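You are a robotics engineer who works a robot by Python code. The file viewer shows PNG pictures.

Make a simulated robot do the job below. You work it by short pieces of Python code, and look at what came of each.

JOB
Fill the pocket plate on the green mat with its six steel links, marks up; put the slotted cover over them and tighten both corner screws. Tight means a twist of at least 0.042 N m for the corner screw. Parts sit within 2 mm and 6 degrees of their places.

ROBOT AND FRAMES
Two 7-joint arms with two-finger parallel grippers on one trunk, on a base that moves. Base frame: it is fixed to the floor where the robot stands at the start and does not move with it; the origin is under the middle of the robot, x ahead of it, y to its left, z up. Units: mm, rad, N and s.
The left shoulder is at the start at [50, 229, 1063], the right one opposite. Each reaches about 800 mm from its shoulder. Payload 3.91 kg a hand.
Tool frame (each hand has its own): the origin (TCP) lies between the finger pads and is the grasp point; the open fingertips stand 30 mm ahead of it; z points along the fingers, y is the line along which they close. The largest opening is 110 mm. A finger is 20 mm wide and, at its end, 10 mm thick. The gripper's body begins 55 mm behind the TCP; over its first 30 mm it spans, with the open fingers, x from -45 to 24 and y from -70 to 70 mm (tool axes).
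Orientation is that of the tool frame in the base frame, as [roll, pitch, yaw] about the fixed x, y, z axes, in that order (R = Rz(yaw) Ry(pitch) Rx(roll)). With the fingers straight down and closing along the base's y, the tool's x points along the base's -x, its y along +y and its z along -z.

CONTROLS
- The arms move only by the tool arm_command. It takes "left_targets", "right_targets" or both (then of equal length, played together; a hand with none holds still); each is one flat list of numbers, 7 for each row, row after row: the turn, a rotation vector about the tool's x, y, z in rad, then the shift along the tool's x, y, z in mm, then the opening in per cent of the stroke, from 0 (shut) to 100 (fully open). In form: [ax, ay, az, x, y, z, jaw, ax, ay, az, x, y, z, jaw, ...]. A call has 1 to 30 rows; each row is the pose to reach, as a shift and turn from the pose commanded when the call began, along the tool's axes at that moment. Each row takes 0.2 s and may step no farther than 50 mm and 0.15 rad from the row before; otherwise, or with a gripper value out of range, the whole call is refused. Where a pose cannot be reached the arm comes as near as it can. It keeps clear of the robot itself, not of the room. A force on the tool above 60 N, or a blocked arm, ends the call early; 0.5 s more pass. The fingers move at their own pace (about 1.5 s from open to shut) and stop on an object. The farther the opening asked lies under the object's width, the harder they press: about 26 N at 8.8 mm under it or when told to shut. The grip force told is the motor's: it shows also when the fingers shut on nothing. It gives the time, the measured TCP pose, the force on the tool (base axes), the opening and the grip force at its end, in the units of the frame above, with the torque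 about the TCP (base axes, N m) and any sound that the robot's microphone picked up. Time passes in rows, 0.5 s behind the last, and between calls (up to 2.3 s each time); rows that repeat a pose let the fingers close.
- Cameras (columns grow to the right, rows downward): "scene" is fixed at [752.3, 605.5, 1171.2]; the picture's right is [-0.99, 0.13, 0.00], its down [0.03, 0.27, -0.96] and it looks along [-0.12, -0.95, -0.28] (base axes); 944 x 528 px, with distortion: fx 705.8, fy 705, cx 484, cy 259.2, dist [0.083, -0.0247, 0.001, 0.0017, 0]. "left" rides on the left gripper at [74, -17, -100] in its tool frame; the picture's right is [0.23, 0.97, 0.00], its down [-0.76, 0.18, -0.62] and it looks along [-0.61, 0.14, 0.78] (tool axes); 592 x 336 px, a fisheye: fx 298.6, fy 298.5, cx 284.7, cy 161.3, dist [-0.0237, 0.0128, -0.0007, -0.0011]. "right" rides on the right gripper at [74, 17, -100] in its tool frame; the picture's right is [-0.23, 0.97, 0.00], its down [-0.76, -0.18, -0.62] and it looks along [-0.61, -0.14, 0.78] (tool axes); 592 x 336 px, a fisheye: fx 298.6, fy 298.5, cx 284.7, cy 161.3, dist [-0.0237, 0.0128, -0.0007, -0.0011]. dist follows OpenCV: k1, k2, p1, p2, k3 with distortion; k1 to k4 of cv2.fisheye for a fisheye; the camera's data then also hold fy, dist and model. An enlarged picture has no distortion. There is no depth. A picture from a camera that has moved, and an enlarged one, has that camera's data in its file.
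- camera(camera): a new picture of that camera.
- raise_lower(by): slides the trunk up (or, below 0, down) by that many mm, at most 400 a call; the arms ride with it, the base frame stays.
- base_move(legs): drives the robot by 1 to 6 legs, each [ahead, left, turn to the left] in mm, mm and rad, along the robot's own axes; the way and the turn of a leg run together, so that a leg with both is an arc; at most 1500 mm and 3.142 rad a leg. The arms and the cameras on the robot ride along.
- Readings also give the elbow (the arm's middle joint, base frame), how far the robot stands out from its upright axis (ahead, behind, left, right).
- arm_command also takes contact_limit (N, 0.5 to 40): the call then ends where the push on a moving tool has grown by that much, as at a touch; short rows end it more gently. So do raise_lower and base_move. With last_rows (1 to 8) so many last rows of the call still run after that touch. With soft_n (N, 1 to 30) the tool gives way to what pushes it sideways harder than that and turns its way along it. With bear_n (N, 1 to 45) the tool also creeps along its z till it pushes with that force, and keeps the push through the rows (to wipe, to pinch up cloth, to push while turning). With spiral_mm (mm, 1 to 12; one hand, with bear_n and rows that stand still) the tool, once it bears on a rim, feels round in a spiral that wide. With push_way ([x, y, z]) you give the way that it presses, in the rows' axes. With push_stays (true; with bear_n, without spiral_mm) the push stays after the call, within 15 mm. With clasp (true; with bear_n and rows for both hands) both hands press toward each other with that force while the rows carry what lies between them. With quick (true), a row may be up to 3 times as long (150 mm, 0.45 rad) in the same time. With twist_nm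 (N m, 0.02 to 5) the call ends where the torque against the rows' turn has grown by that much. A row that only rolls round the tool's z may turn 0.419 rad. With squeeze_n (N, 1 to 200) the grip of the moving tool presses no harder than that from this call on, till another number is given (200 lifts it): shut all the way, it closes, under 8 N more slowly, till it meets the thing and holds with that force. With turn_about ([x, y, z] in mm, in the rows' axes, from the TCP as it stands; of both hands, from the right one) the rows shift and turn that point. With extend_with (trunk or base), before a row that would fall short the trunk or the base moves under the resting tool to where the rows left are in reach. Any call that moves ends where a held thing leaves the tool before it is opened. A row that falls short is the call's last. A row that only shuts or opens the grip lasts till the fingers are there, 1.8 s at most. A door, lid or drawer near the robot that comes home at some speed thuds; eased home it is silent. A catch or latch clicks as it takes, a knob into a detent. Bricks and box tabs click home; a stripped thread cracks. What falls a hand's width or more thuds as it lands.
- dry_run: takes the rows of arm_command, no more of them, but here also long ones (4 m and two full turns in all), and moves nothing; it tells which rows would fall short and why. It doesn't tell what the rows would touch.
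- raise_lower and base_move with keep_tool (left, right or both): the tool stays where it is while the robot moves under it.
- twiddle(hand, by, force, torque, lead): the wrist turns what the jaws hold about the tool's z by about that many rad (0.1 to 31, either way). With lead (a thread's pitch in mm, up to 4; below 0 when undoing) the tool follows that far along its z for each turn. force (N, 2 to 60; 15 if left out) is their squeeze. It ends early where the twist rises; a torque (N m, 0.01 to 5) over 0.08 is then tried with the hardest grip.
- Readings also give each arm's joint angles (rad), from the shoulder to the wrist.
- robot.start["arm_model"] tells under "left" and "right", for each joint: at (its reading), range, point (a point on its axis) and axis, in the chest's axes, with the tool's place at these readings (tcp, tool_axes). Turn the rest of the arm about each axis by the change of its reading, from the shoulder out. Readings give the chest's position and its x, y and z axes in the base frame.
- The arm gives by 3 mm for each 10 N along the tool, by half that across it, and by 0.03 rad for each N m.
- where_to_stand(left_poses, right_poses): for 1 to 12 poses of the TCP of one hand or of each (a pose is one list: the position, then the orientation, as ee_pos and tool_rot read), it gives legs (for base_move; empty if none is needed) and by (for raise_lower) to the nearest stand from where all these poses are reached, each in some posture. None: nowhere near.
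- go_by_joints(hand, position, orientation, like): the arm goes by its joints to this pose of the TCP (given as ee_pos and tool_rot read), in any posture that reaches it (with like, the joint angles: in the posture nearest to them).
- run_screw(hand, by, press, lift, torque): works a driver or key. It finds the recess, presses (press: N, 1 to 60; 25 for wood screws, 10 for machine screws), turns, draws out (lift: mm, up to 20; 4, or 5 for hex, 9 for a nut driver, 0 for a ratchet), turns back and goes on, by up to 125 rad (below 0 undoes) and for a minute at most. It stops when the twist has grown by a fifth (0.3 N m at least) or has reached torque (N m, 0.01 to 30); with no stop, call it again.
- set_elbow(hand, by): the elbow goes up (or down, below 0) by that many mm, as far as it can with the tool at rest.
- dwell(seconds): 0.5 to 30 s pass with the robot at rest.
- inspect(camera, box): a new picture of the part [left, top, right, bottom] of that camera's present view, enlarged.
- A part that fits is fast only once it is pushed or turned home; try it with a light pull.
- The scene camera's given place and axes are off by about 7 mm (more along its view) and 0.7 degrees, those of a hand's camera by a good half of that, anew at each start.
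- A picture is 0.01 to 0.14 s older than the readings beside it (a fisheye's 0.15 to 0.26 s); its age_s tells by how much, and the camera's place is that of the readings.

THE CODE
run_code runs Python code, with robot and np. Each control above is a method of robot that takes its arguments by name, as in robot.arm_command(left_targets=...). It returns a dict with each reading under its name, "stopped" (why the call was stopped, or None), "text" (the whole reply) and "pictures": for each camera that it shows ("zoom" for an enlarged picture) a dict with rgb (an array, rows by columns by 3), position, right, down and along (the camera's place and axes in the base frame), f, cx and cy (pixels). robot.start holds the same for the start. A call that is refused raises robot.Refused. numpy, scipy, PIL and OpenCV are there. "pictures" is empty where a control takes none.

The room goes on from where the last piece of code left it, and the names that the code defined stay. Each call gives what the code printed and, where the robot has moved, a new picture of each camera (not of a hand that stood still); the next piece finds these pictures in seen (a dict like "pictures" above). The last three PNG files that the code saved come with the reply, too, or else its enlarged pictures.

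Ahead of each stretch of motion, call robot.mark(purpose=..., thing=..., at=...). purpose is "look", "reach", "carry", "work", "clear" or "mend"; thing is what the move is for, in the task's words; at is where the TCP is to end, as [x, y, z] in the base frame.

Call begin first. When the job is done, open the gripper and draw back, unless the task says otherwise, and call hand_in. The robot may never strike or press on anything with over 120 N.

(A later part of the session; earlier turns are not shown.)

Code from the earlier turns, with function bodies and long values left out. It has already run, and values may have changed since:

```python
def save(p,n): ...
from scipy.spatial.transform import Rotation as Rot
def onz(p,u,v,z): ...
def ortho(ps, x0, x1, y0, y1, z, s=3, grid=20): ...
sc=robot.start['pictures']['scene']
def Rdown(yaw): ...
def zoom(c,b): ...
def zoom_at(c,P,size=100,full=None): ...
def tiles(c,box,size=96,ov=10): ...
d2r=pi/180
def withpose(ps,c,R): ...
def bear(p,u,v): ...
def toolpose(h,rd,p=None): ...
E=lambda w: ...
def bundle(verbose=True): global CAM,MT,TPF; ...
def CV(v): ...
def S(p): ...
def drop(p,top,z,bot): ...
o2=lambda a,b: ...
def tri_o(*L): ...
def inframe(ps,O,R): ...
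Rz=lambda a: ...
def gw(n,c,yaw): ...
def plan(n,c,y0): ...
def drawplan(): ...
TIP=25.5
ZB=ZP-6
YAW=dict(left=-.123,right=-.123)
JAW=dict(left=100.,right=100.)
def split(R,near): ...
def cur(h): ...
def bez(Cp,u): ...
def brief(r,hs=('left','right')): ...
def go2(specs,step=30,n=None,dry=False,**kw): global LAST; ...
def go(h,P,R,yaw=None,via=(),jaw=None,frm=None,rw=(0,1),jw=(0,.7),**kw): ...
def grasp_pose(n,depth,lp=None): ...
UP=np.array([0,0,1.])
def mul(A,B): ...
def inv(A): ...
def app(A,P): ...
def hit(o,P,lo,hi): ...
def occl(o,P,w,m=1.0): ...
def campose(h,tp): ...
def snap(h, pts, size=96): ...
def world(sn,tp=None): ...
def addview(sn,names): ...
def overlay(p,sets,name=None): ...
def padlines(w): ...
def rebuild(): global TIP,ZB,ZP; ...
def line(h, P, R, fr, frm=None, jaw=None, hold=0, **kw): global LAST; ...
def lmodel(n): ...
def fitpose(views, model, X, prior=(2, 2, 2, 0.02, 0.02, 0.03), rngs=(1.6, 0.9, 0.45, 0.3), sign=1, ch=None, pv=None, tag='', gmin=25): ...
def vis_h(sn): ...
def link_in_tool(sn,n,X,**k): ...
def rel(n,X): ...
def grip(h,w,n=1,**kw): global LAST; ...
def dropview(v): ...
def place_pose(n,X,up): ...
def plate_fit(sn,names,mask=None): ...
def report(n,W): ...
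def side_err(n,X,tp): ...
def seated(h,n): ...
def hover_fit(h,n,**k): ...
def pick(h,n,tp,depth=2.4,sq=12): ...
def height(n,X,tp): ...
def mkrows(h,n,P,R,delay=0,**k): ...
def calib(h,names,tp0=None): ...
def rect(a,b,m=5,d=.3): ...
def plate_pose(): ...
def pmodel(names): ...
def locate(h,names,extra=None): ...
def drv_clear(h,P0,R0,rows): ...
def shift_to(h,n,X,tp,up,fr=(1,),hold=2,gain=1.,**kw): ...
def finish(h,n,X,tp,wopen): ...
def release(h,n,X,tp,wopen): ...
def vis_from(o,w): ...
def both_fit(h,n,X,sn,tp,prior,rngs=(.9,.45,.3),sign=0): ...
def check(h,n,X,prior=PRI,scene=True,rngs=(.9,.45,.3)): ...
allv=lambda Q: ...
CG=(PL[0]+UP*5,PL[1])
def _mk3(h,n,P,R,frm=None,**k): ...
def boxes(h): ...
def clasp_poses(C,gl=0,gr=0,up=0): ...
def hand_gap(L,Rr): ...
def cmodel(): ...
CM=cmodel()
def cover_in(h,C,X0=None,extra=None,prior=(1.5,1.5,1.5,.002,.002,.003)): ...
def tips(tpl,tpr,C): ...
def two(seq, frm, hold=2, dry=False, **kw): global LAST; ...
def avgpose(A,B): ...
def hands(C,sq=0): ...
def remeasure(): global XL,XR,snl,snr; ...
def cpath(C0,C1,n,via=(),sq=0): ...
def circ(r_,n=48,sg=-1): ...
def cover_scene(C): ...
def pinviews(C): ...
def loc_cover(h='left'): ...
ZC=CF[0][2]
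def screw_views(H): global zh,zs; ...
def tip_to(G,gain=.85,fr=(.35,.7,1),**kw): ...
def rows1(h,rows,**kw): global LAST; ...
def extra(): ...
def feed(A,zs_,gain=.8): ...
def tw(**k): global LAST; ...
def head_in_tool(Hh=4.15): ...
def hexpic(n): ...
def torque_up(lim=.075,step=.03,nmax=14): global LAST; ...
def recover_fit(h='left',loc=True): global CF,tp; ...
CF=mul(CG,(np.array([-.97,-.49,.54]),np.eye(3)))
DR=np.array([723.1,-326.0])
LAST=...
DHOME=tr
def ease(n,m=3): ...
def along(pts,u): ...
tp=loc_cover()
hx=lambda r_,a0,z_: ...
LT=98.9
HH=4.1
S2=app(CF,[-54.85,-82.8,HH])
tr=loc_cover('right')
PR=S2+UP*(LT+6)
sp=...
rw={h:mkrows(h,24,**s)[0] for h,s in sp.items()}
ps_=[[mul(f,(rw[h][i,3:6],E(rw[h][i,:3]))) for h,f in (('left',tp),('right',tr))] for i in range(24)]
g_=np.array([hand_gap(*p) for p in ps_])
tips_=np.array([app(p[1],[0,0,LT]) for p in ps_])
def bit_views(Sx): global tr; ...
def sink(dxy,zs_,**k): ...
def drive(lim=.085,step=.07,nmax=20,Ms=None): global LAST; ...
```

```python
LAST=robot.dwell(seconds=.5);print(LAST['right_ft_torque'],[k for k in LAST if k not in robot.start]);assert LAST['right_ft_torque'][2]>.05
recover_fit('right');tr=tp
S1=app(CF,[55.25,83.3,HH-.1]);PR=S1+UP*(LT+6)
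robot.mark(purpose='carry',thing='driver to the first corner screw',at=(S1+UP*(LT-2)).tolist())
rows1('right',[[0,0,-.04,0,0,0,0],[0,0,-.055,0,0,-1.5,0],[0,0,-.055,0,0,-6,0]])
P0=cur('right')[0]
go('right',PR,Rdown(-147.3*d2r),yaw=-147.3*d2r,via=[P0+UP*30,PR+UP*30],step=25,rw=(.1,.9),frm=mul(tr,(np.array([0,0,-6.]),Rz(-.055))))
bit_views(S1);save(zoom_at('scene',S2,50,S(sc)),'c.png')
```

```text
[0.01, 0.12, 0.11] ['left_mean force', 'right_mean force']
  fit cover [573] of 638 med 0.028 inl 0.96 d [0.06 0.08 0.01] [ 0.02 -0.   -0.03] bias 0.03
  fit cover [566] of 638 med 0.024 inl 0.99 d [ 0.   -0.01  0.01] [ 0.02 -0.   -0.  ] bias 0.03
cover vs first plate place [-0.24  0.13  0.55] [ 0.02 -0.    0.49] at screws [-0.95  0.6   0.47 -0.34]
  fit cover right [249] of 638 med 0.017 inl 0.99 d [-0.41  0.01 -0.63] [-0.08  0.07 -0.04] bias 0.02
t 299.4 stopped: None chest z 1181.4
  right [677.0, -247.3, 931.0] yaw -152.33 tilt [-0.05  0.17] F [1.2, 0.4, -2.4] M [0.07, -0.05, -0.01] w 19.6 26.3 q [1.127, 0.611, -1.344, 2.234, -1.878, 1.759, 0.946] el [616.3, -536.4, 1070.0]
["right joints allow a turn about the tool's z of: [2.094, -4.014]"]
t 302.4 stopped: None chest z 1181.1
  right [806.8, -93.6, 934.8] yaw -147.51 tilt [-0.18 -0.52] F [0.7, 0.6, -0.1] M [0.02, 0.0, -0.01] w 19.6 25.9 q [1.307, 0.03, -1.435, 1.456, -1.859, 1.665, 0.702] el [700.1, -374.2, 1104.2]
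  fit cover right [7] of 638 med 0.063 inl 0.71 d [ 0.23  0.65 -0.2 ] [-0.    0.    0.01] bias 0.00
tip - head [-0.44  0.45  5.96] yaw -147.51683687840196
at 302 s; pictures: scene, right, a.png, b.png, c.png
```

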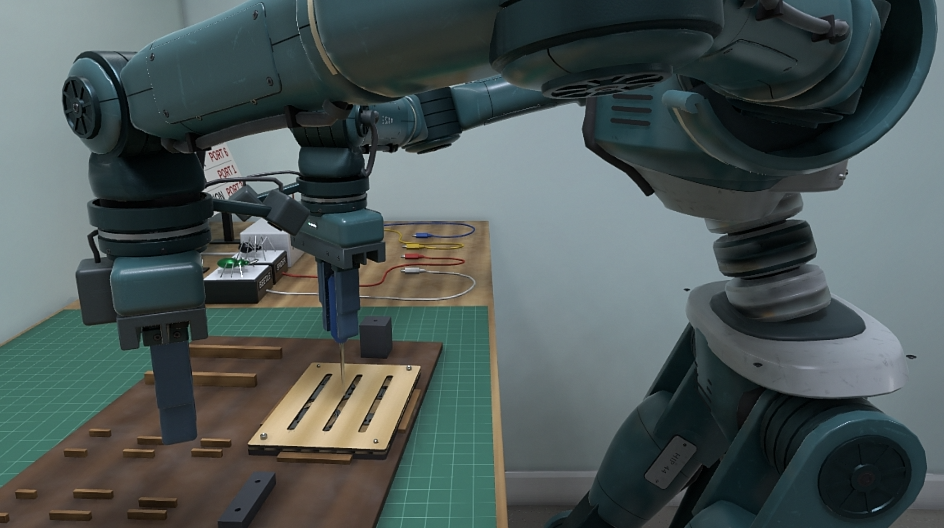

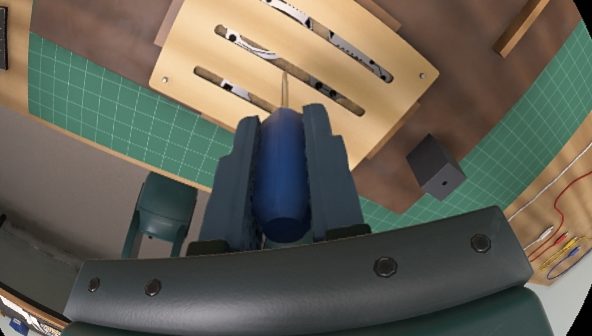

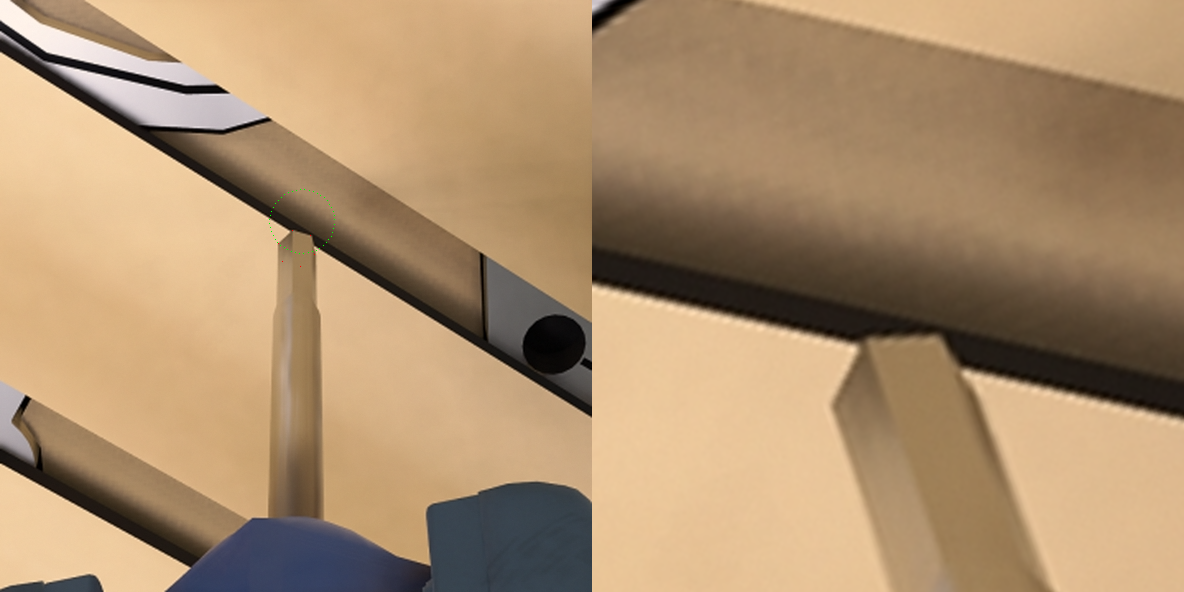

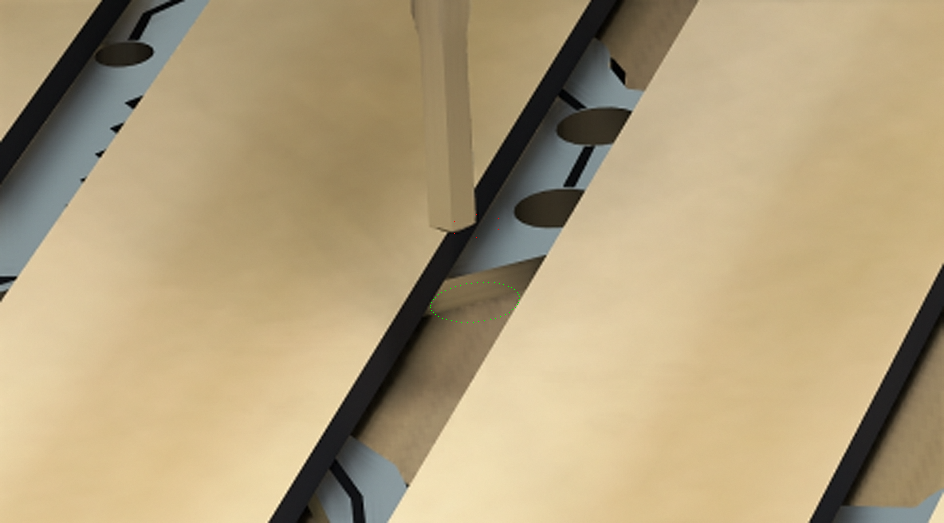

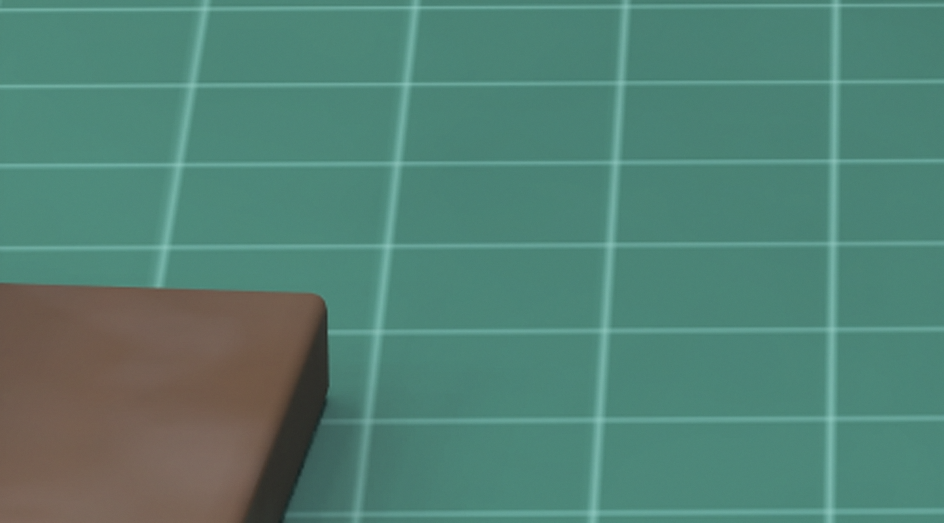

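```python
print(LAST['text'])
SC1=S([zoom('scene',[u0,v0,u0+150,v0+83]) for v0 in (305,375,445) for u0 in (0,110,230,350)])
save(ortho(SC1,630,1130,-400,220,ZB,2),'a.png');save(zoom('scene',[235,350,445,470]),'b.png');save(robot.camera(camera='left')['pictures']['left'],'c.png')
```

```text
time_s: 302.4
left_ee_pos: [898.0, 141.4, 960.6]
left_tool_rot: [-3.141, 0.002, -2.877]
left_contact_force: [-0.3, -0.7, -0.1]
left_ft_torque: [-0.03, 0.0, -0.01]
left_grip_width: 12.6
left_gripper_force: 0.1
left_joint angles: [1.763, 0.977, -1.932, 1.637, -1.48, 1.361, -2.121]
left_elbow: [668.6, 327.4, 1210.3]
right_ee_pos: [806.8, -93.6, 934.8]
right_tool_rot: [3.134, -0.006, 0.567]
right_contact_force: [0.7, 0.6, -0.1]
right_ft_torque: [0.02, 0.0, -0.01]
right_grip_width: 19.6
right_gripper_force: 25.9
right_joint angles: [1.307, 0.03, -1.435, 1.456, -1.859, 1.665, 0.702]
right_elbow: [700.1, -374.2, 1104.2]
right joints allow a turn about the tool's z of: [2.443, -3.665]
trunk travel left (down, up): [-401.0, 102.0]
robot x, y, heading: [378.9, -114.3, -0.125]
stands out: [534.0, 295.0, 544.0, 295.0]
chest position: [376.5, -114.3, 1181.1]
chest axes: [[0.9924, -0.1231, 0.0], [0.1231, 0.9924, 0.0], [0.0, 0.0, 1.0]]
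at 302 s; pictures: a.png, b.png, c.png
```

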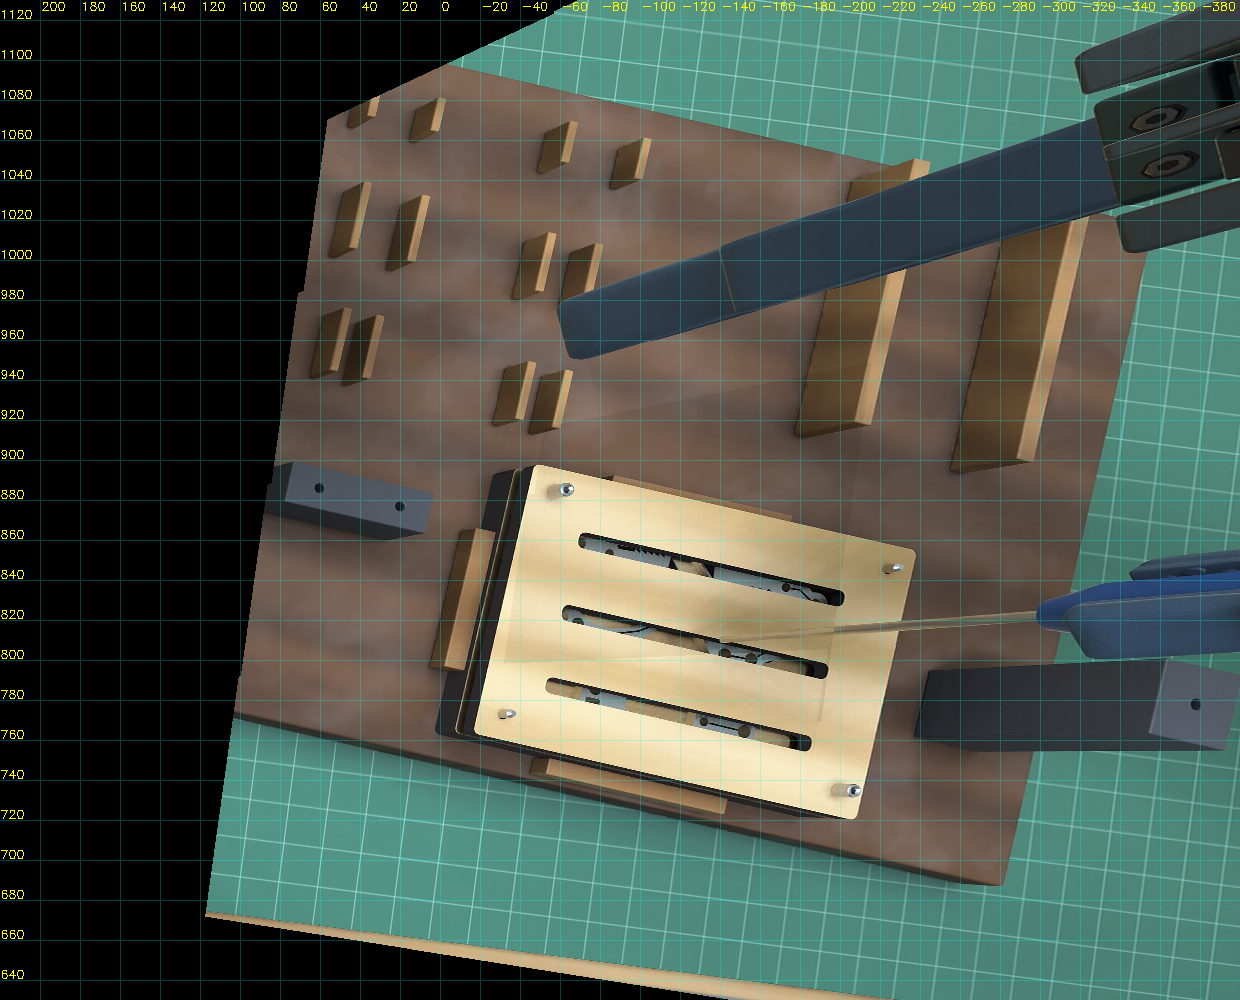

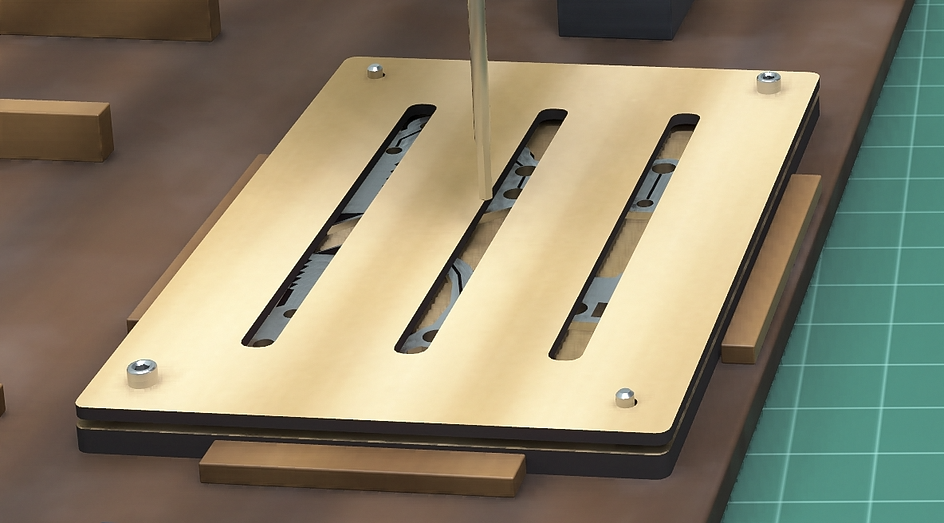

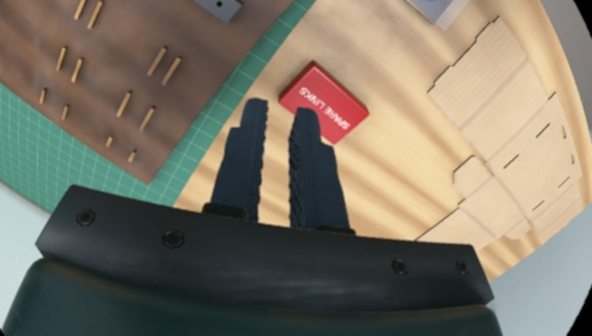

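```python
CF_old=CF
zz=S(zoom('scene',[235,350,445,470]));s1=onz(zz,142,365,ZC+4);s2=onz(zz,768,76,ZC+4);d=s1-s2
CF=(np.r_[((s1+s2)/2)[:2],ZC],Rz(np.arctan2(d[1],d[0])-np.arctan2(166,110)))
CF=fitpose([([zz],allv)],CM,CF,prior=(1,1,.03,.0003,.0003,.01),rngs=(1.5,.8,.5),gmin=60,pv=np.zeros(3))
BT=mul(CF,inv(CF_old));print(CF[0]-CF_old[0],Rot.from_matrix(BT[1]).as_rotvec()/d2r)
tl=toolpose('left',LAST,robot.camera(camera='left')['pictures']['left']);LV=withpose(tiles('left',[0,0,310,190],110),*campose('left',tl))
tr=loc_cover('right');print(tr[0],cur('right')[0])
save(np.hstack([ortho(SC1,880,980,-80,20,ZB+6.5,5,10),ortho(LV,880,980,-80,20,ZB+6.5,5,10)]),'a.png')
save(np.hstack([ortho(CV(v),810,910,-145,-45,ZB+6.5,5,10) for v in ('r2','l2')]),'b.png')
zb=withpose(zoom('right',[200,55,395,250]),*MT['right']);overlay(zb,[(hx(1.73,0,LT),(255,0,0)),(circ(7.2)[0]+[0,0,DHOME[0][2]-948.7],(255,0,0))],'c.png')
```

```text
fit  [565] of 638 med 0.002 inl 0.98 d [-0.19 -0.27  0.  ] [ 0.   -0.    0.05] bias 0.02
[66.56 68.23 -0.01] [-0.02 -0.   -6.03]
  fit cover right [369] of 638 med 0.021 inl 0.99 d [-2.14  0.52 -0.71] [ 0.03 -0.01  0.01] bias 0.03
[806.63 -95.7  935.74] [806.8 -93.6 934.8]
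at 302 s; pictures: a.png, b.png, c.png
```

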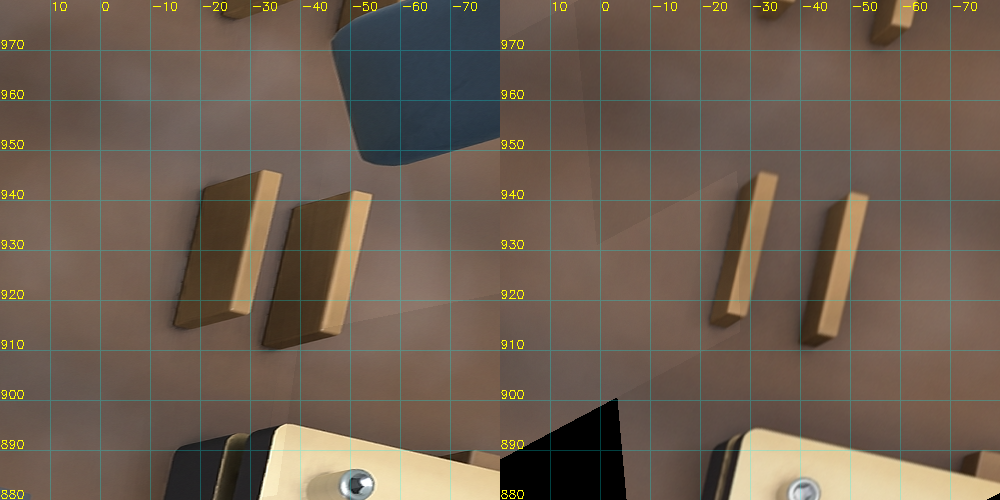

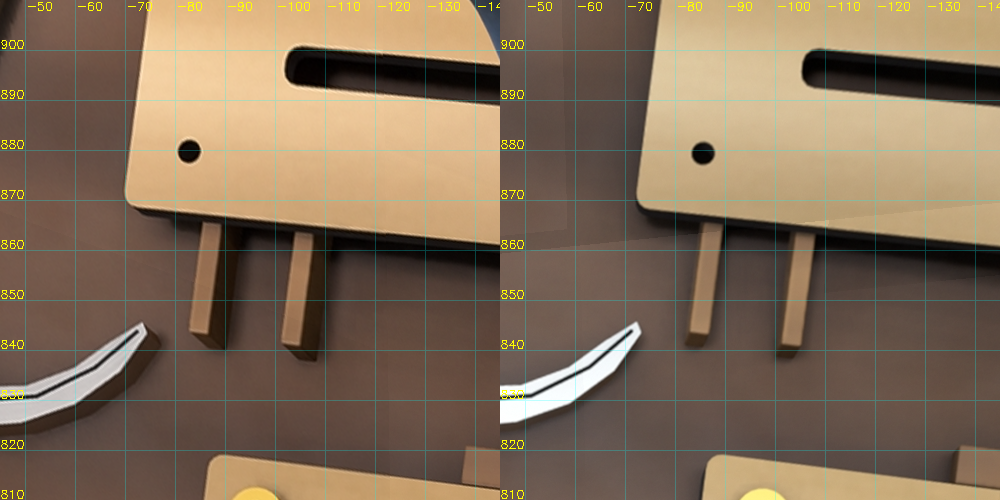

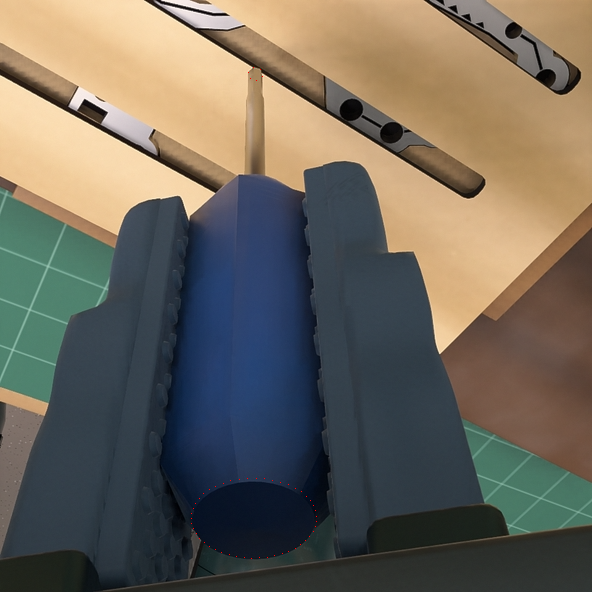

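```python
B0=np.array([929.1,-39.7,ZB+6.5]);B1=np.array([856.5,-95.7,ZB+6.5])
P=B0+UP*(TIP+10);PR=S2+UP*(LT+38)
sp=dict(left=dict(P=P,R=Rdown(-13.1*d2r),yaw=-13.1*d2r,via=[P+UP*75],jaw=36,rw=(0,.8),delay=4,frm=tl),right=dict(P=PR,R=Rdown(-150*d2r),yaw=-150*d2r,via=[tr[0]+UP*45],frm=tr))
go2(sp,dry=True,n=18);rw={h:mkrows(h,18,**s)[0] for h,s in sp.items()}
ps_=[[mul(f,(rw[h][i,3:6],E(rw[h][i,:3]))) for h,f in (('left',tl),('right',tr))] for i in range(18)]
g_=np.array([hand_gap(*p) for p in ps_]);print(g_,hand_gap((B1+UP*22,Rdown(-.125)),(PR,Rdown(-150*d2r))));assert g_.min()>45
robot.mark(purpose='mend',thing='board under the pocket plate',at=(B0+UP*(TIP-4.5)).tolist())
go2(sp,n=18)
tl=loc_cover('left');print(tl[0],cur('left')[0],P)
zl=withpose(zoom('left',[205,40,365,200]),*campose('left',tl));save(np.hstack([zl['rgb'],ortho([zl],B0[0]-37,B0[0]+37.001,B0[1]-37,B0[1]+37.001,B0[2],8,10)]),'a.png')
```

```text
18 [(np.float64(25.11441027452174), np.float64(0.06862628260463342)), (np.float64(16.446637376380295), np.float64(0.003414363653286902))] every row is in reach
[109.4 112.1 120.4 133.2 144.6 150.5 148.4 143.6 140.9 140.7 140.7 144.9 153.7 165.4 176.2 180.1 180.1 180.1] 88.9
t 306.2 stopped: None chest z 1181.1
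  left [928.3, -39.8, 860.2] yaw -12.87 tilt [ 0.24 -0.11] F [0.0, 0.1, 0.4] M [0.0, 0.0, -0.02] w 35.8 0.0 q [1.511, 0.421, -1.918, 1.276, -1.52, 1.201, -2.388] el [754.1, 179.6, 1156.0]
  right [675.5, -248.0, 968.1] yaw -149.98 tilt [0.25 0.21] F [-0.2, -0.2, -0.6] M [0.03, 0.03, 0.0] w 19.6 26.3 q [1.314, 0.625, -1.401, 2.257, -1.717, 1.71, 0.956] el [628.3, -542.8, 1118.4]
  fit cover left [173] of 638 med 0.012 inl 0.97 d [-0.6   0.08  0.34] [ 0.   -0.01  0.06] bias 0.02
[929.06 -40.41 858.93] [928.3 -39.8 860.2] [929.1  -39.7  858.58]
at 306 s; pictures: scene, right, left, a.png
```

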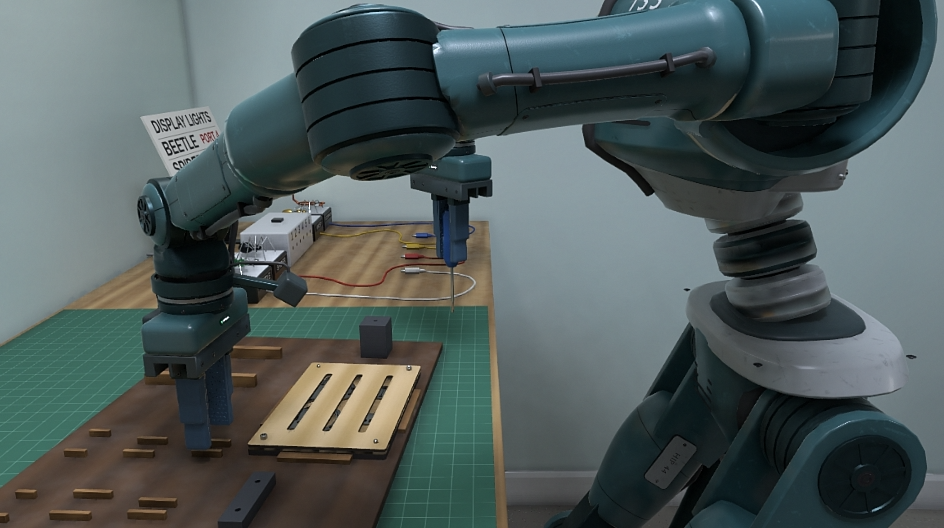

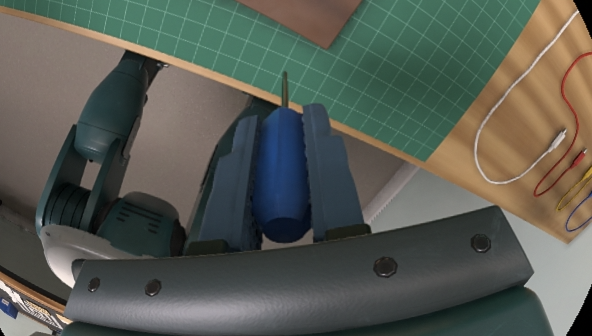

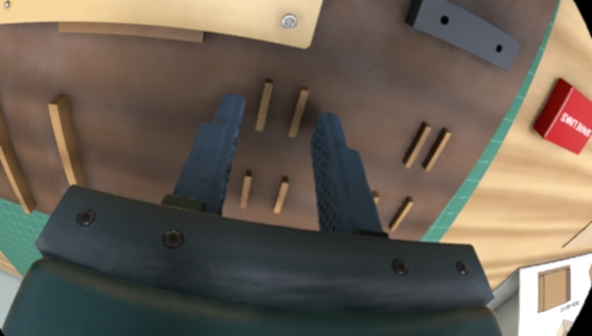

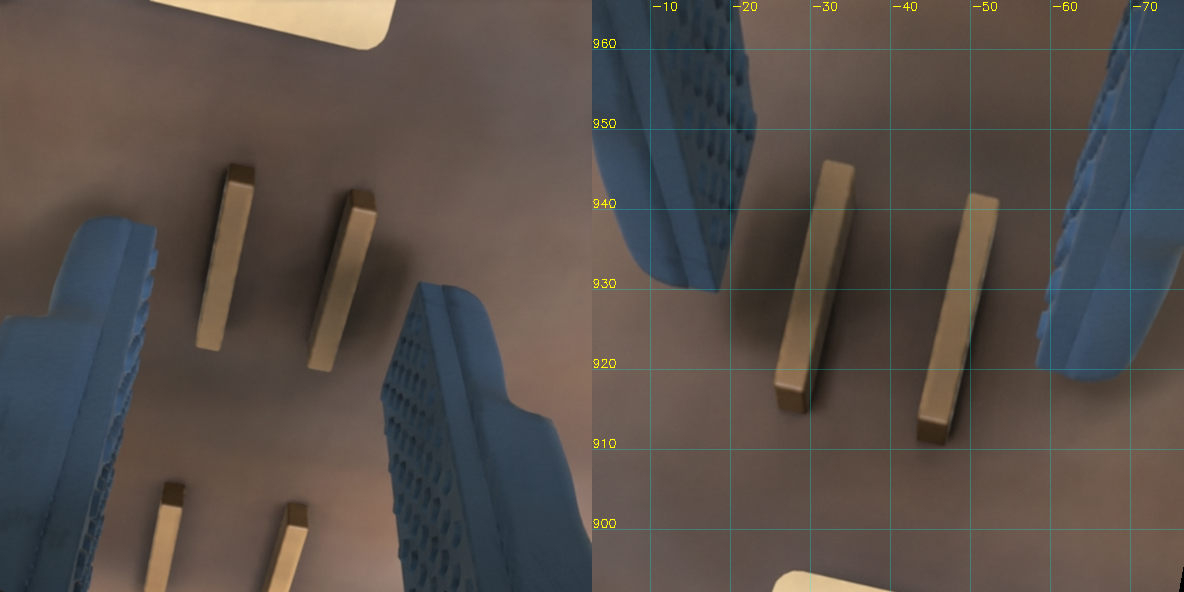

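```python
import inspect as _i
print(B0,B1,tl, YAW, JAW)
print(CF, CF_old)
p=robot.camera(camera='scene')['pictures']['scene']; save(p,'a.png')
p=robot.camera(camera='left')['pictures']['left']; save(p,'b.png')
```

```text
[929.1  -39.7  821.31] [856.5  -95.7  821.31] (array([929.06, -40.41, 858.93]), array([[-0.97,  0.22,  0.  ],
       [ 0.22,  0.97,  0.  ],
       [-0.  ,  0.01, -1.  ]])) {'left': np.float64(-0.22863813201125716), 'right': np.float64(-2.6179938779914944)} {'left': 32.72727272727273, 'right': 0.0}
(array([ 807.43, -104.09,  826.35]), array([[ 0.97,  0.22, -0.  ],
       [-0.22,  0.97, -0.  ],
       [ 0.  ,  0.  ,  1.  ]])) (array([ 740.87, -172.31,  826.36]), array([[ 0.99,  0.12, -0.  ],
       [-0.12,  0.99, -0.  ],
       [ 0.  ,  0.  ,  1.  ]]))
at 306 s; pictures: a.png, b.png
```

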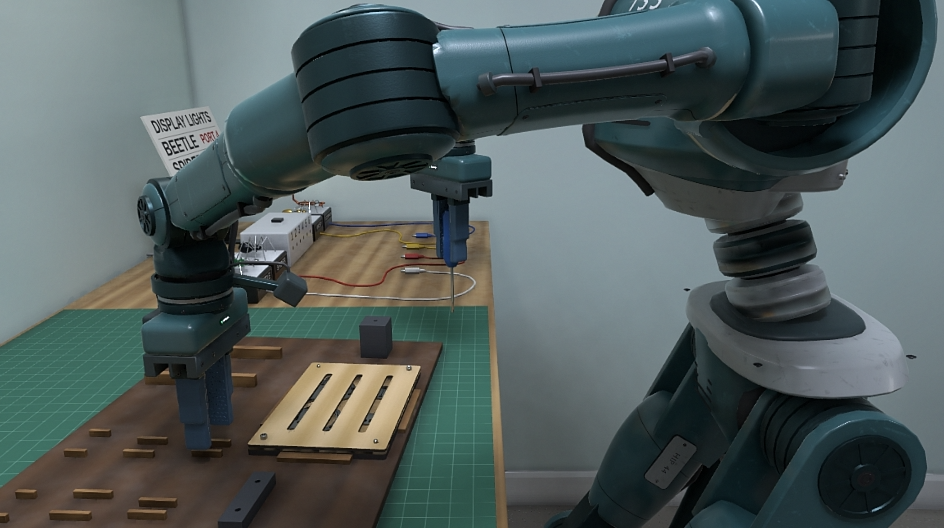

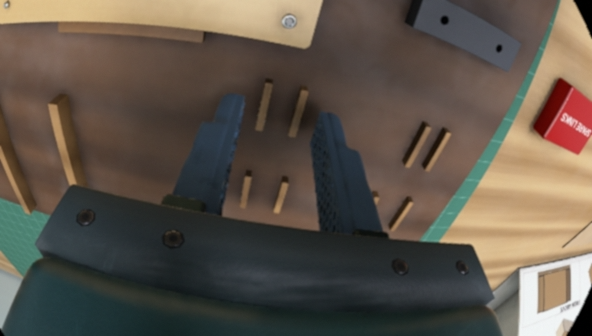

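```python
Pc,Rc=cur('left');print(Pc,tl[0],Pc-tl[0])
dv=B0+UP*(TIP-4.5)-tl[0];print(dv)
robot.mark(purpose='mend',thing='board under the pocket plate',at=[float(x) for x in Pc+dv])
line('left',Pc+dv,Rc,[.3,.6,.85,1,1],contact_limit=6)
grip('left',0)
print(LAST['text'][:1500])
```

```text
[928.3 -39.8 860.2] [929.06 -40.41 858.93] [-0.76  0.61  1.27]
[  0.04   0.71 -14.85]
t 307.3 stopped: None chest z 1181.1
  left [930.4, -39.8, 844.2] yaw -12.87 tilt [ 0.24 -0.11] F [-0.1, 0.4, -0.3] M [0.02, 0.01, 0.02] w 35.8 0.0 q [1.482, 0.412, -1.925, 1.251, -1.531, 1.178, -2.396] el [755.7, 176.9, 1147.4]
t 308.1 stopped: None chest z 1181.1
  left [930.5, -40.0, 844.2] yaw -12.93 tilt [-0.13 -0.15] F [-0.2, 1.9, 0.5] M [0.01, -0.04, 0.02] w 22.6 26.1 q [1.48, 0.415, -1.922, 1.251, -1.529, 1.175, -2.4] el [752.5, 177.6, 1146.3]
time_s: 308.1
left_ee_pos: [930.5, -40.0, 844.2]
left_tool_rot: [-3.14, 0.003, 2.916]
left_contact_force: [-0.2, 1.9, 0.5]
left_mean force: [0.17, 0.8, 0.12]
left_ft_torque: [0.01, -0.04, 0.02]
left_grip_width: 22.6
left_gripper_force: 26.1
left_joint angles: [1.48, 0.415, -1.922, 1.251, -1.529, 1.175, -2.4]
left_elbow: [752.5, 177.6, 1146.3]
right_ee_pos: [675.7, -247.8, 968.1]
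right_tool_rot: [-3.136, 0.001, 0.522]
right_contact_force: [0.2, -1.4, 0.0]
right_mean force: [-0.03, -0.05, -0.41]
right_ft_torque: [-0.01, -0.02, 0.01]
right_grip_width: 19.6
right_gripper_force: 25.5
right_joint angles: [1.314, 0.625, -1.401, 2.257, -1.717, 1.71, 0.956]
right_elbow: [628.3, -542.8, 1118.4]
left joints allow a turn about the tool's z of: [0.524, -5.411]
trunk travel left (down, up): [-401.0, 102.0]
robot x, y, heading: [378.9, -114.2, -0.125]
stands out: [587.0, 295.0, 409.0, 456.0]
chest position: [376.6, -114.1, 1181.1]
chest axes: [[0.9924, -0.1231, 0.0], [0.1231, 0.9924, -0.0001], [0.0, 0.0001, 1.0]]
at 308 s; pictures: scene, left
```

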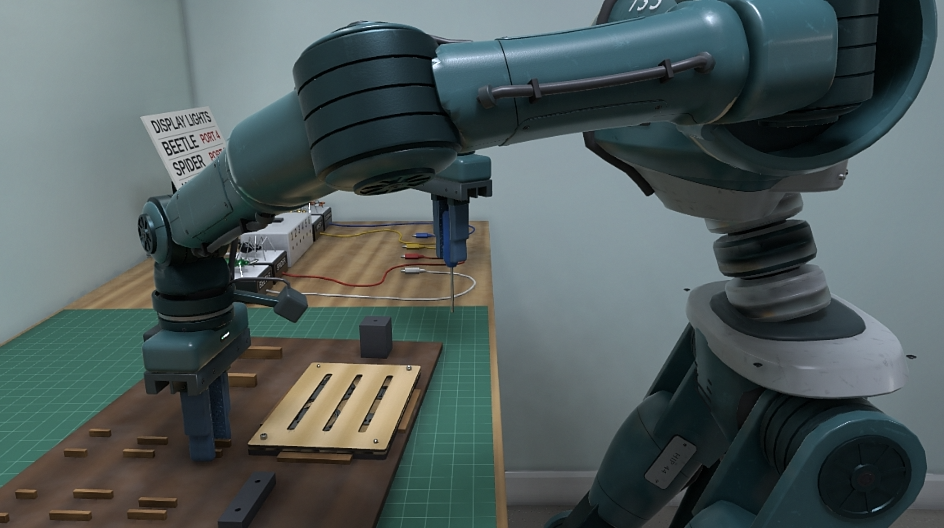

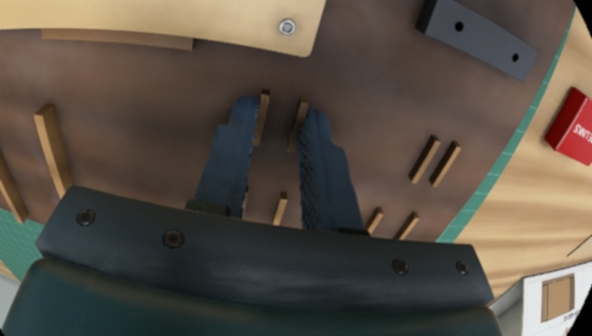

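```python
Pc,Rc=cur('left')
D=mul(CF_old,inv(CF))
Pn=app(D,Pc);Pn[2]=Pc[2];ang=Rot.from_matrix(D[1]).as_rotvec()[2];print(Pn,ang/d2r)
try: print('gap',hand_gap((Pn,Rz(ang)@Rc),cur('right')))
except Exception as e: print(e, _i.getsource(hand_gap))
n=16;us=[(1-np.cos(np.pi*(i+1)/n))/2 for i in range(n)]
rows=[np.r_[Rc.T@UP*ang*u,Rc.T@(Pn-Pc)*u,0] for u in us]
print(robot.dry_run(left_targets=[float(x) for x in np.ravel(rows)])['text'][:400])
robot.mark(purpose='mend',thing='board under the pocket plate',at=[float(x) for x in Pn])
rows1('left',rows,contact_limit=25)
```

```text
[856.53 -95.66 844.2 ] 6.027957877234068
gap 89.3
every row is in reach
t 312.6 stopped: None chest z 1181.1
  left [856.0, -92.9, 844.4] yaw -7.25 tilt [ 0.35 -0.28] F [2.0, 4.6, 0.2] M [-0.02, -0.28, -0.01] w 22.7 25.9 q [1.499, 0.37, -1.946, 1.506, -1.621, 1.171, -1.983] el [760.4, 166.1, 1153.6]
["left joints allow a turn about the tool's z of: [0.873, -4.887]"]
at 313 s; pictures: scene, left
```

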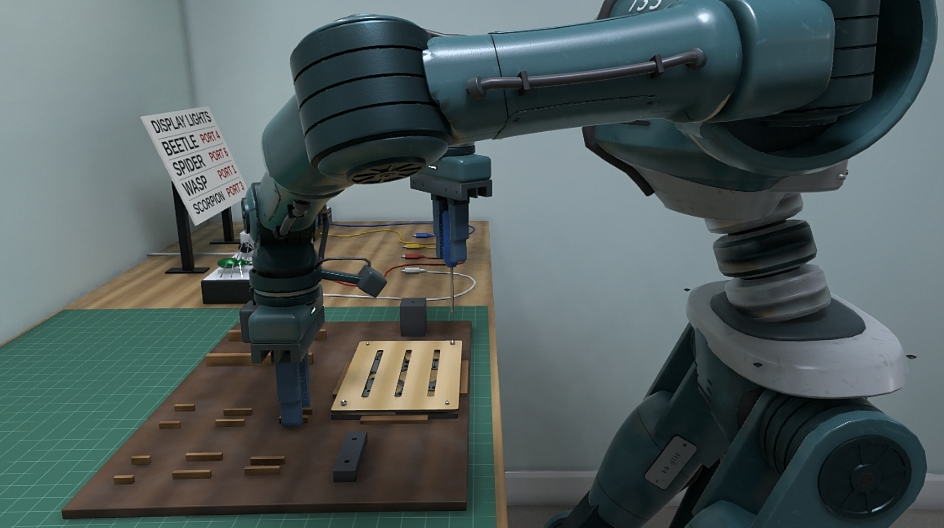

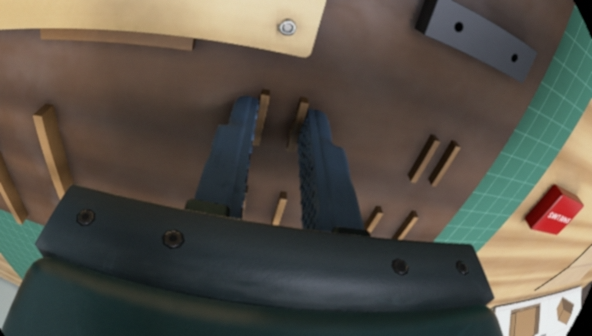

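```python
CF_drag=CF
Pn2,Rn2=cur('left')
Dm=mul((Pn2,Rz(split(Rn2,YAW['left'])[0])),inv((Pc,Rz(split(Rc,YAW['left'])[0]))))
CF=mul(Dm,CF_drag);CF=(np.r_[CF[0][:2],ZC],CF[1]);print(CF[0],Rot.from_matrix(CF[1]).as_rotvec()/d2r)
ps=S([zoom('scene',[325,335,475,418])]);overlay(ps[0],[(app(CF,CM[0]),(255,0,0))],'a.png')
recover_fit('left',loc=False)
recover_fit('left',loc=False)
```

```text
[ 739.86 -168.84  826.35] [ 0.   -0.   -7.19]
  fit cover [570] of 638 med 0.024 inl 0.95 d [ 1.88 -0.02  0.01] [ 0.02 -0.01 -0.11] bias 0.03
  fit cover [565] of 638 med 0.022 inl 0.99 d [ 0.   -0.01  0.01] [ 0.02 -0.   -0.  ] bias 0.03
cover vs first plate place [0.2  3.43 0.55] [ 0.02 -0.    0.03] at screws [0.16 3.45 0.24 3.4 ]
  fit cover [570] of 638 med 0.028 inl 0.95 d [0.   0.01 0.01] [ 0.02 -0.01  0.  ] bias 0.03
  fit cover [564] of 638 med 0.023 inl 0.99 d [ 0.   -0.01  0.01] [ 0.02 -0.01 -0.  ] bias 0.03
cover vs first plate place [0.2  3.43 0.55] [ 0.02 -0.01  0.03] at screws [0.16 3.45 0.24 3.4 ]
at 313 s; pictures: a.png, c.png
```

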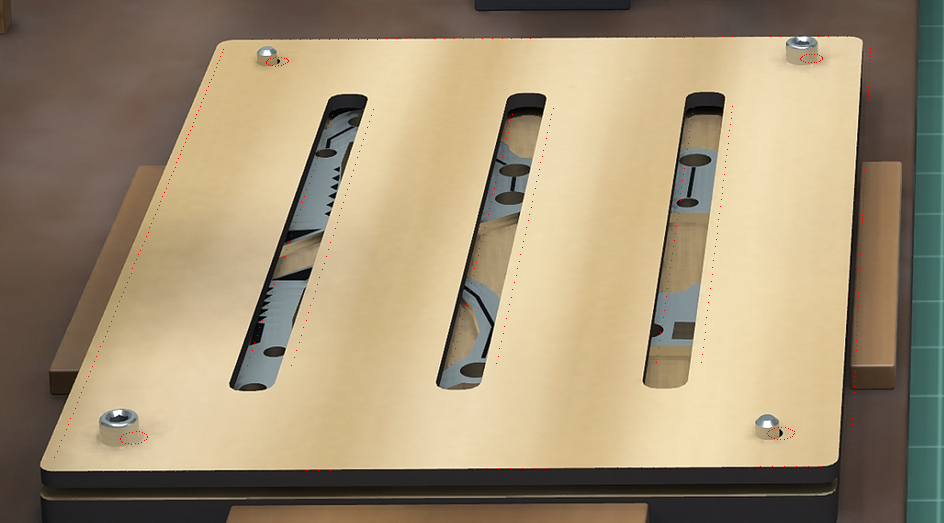

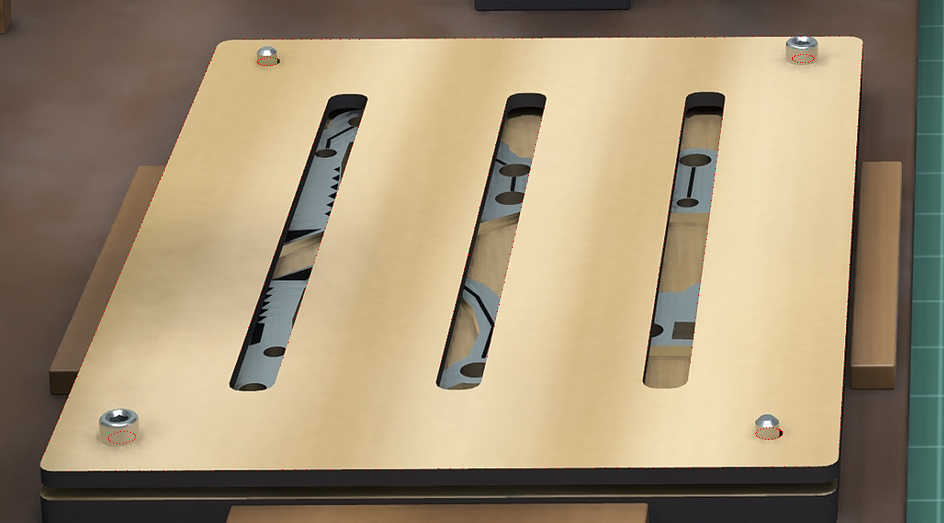

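```python
Pc,Rc=cur('left');dv=np.r_[CG[0][:2]-CF[0][:2],0];print(dv)
robot.mark(purpose='mend',thing='board under the pocket plate',at=[float(x) for x in Pc+dv])
rows=[np.r_[0,0,0,Rc.T@dv*u,0] for u in (.35,.75,1)]+[np.r_[0,0,0,Rc.T@dv,0]]+[np.r_[0,0,0,Rc.T@dv,36/1.1]]
rows1('left',rows)
CF=(np.r_[CG[0][:2],ZC],CF[1]);recover_fit('left',loc=False)
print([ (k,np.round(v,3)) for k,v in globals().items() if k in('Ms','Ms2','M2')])
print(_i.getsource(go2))
```

```text
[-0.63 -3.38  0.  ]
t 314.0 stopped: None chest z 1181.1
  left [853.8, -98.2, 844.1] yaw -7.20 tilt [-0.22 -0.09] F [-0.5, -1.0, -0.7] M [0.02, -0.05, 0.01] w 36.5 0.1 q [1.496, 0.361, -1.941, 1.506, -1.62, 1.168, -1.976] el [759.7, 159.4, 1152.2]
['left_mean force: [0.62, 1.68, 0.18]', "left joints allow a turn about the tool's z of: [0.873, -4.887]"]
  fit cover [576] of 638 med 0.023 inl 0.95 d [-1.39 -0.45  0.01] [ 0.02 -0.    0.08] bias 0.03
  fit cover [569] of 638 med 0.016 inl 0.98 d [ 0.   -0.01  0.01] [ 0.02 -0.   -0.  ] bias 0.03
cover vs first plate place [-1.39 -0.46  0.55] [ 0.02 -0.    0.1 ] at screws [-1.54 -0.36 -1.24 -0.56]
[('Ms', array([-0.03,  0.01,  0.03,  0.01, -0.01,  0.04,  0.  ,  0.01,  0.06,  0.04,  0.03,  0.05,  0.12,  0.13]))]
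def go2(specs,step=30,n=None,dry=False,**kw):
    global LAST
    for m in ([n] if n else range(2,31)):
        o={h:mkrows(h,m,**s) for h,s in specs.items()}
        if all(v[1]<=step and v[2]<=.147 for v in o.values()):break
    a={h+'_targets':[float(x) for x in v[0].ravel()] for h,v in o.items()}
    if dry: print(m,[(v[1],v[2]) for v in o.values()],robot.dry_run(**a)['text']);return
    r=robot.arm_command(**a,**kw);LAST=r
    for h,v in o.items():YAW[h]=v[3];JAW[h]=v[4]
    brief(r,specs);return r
at 314 s; pictures: scene, left, c.png
```

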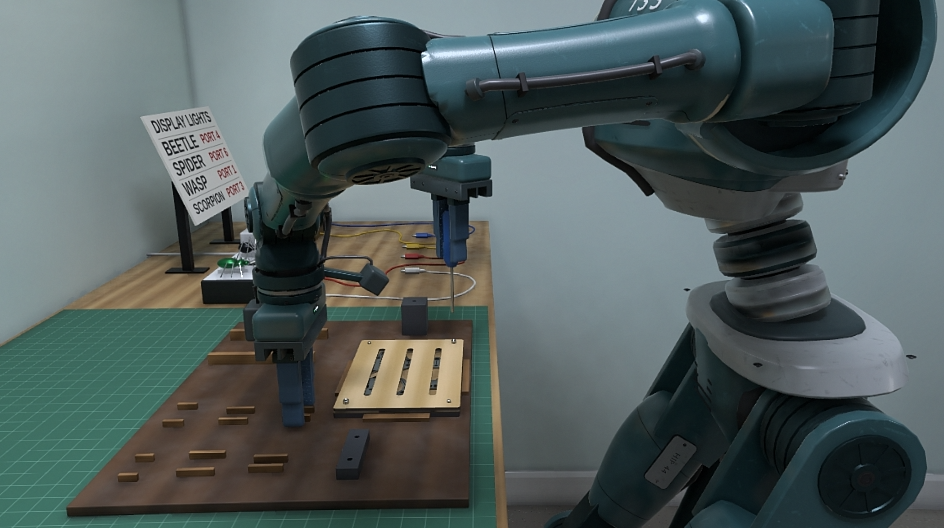

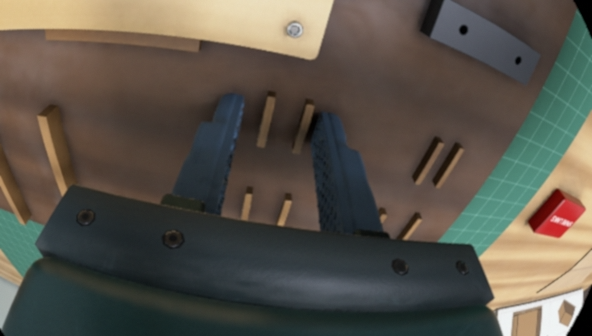

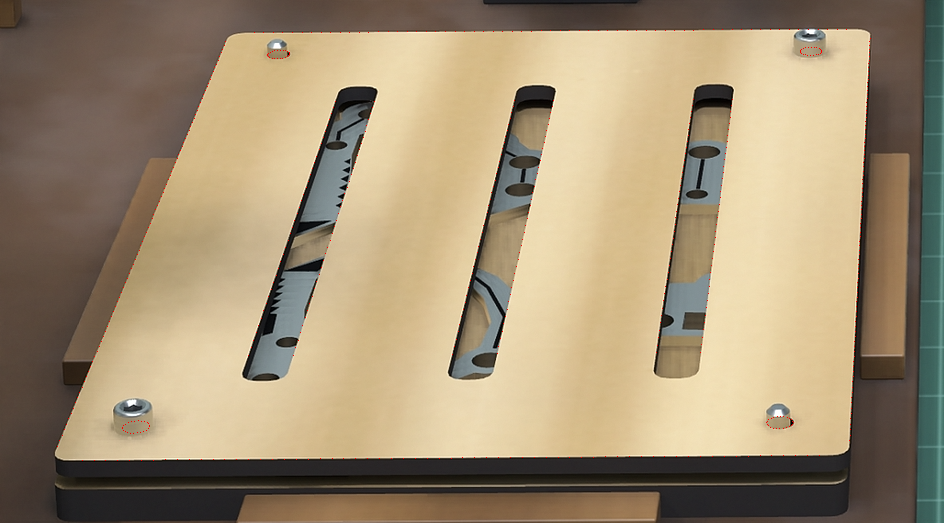

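```python
S2=app(CF,[-54.85,-82.8,4.0]);S1=app(CF,[55.25,83.3,4.0]);print(S2,S1)
tr=loc_cover('right');print(app(tr,[0,0,LT])-S2,split(tr[1],YAW['right']))
pf=withpose(robot.camera(camera='right')['pictures']['right'],*campose('right',tr))
zb=[withpose(zoom_at('right',S2,40,pf),*campose('right',tr)) for i in range(3)]
zs=[S(zoom_at('scene',S2,30,S(sc))) for i in range(3)]
def orth(ps,Sx,r=5,k=50): return np.mean([ortho([p],Sx[0]-r,Sx[0]+r+.001,Sx[1]-r,Sx[1]+r+.001,Sx[2],k,0) for p in ps],0).astype(np.uint8)
save(np.hstack([orth(zb,S2),orth(zs,S2)]),'a.png');save(zb[0],'b.png');save(zs[0],'c.png')
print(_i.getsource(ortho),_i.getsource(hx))
```

```text
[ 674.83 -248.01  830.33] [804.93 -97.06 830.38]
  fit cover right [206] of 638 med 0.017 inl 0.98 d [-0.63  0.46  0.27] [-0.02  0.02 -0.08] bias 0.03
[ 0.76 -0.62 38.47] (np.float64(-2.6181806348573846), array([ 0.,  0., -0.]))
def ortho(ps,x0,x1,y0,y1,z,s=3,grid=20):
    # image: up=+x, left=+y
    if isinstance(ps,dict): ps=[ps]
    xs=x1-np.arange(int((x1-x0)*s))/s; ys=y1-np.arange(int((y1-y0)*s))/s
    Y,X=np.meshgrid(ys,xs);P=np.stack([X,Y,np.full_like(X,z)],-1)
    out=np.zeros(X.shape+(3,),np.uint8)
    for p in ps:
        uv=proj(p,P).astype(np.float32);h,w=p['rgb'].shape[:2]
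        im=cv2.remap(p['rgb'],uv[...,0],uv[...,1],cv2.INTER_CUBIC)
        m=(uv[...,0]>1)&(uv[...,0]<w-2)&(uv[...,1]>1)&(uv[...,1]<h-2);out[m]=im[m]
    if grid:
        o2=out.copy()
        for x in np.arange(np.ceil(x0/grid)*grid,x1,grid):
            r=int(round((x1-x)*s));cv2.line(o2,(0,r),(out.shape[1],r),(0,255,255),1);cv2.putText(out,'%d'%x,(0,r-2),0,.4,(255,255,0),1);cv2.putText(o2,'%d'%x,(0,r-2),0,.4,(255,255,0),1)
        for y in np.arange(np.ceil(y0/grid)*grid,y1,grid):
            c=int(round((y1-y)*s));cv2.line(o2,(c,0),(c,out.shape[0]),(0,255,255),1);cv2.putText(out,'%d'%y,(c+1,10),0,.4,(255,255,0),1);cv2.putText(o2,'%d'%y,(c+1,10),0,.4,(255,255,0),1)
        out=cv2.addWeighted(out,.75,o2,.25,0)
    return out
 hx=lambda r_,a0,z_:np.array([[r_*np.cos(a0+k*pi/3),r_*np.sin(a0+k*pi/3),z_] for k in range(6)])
at 314 s; pictures: a.png, b.png, c.png
```

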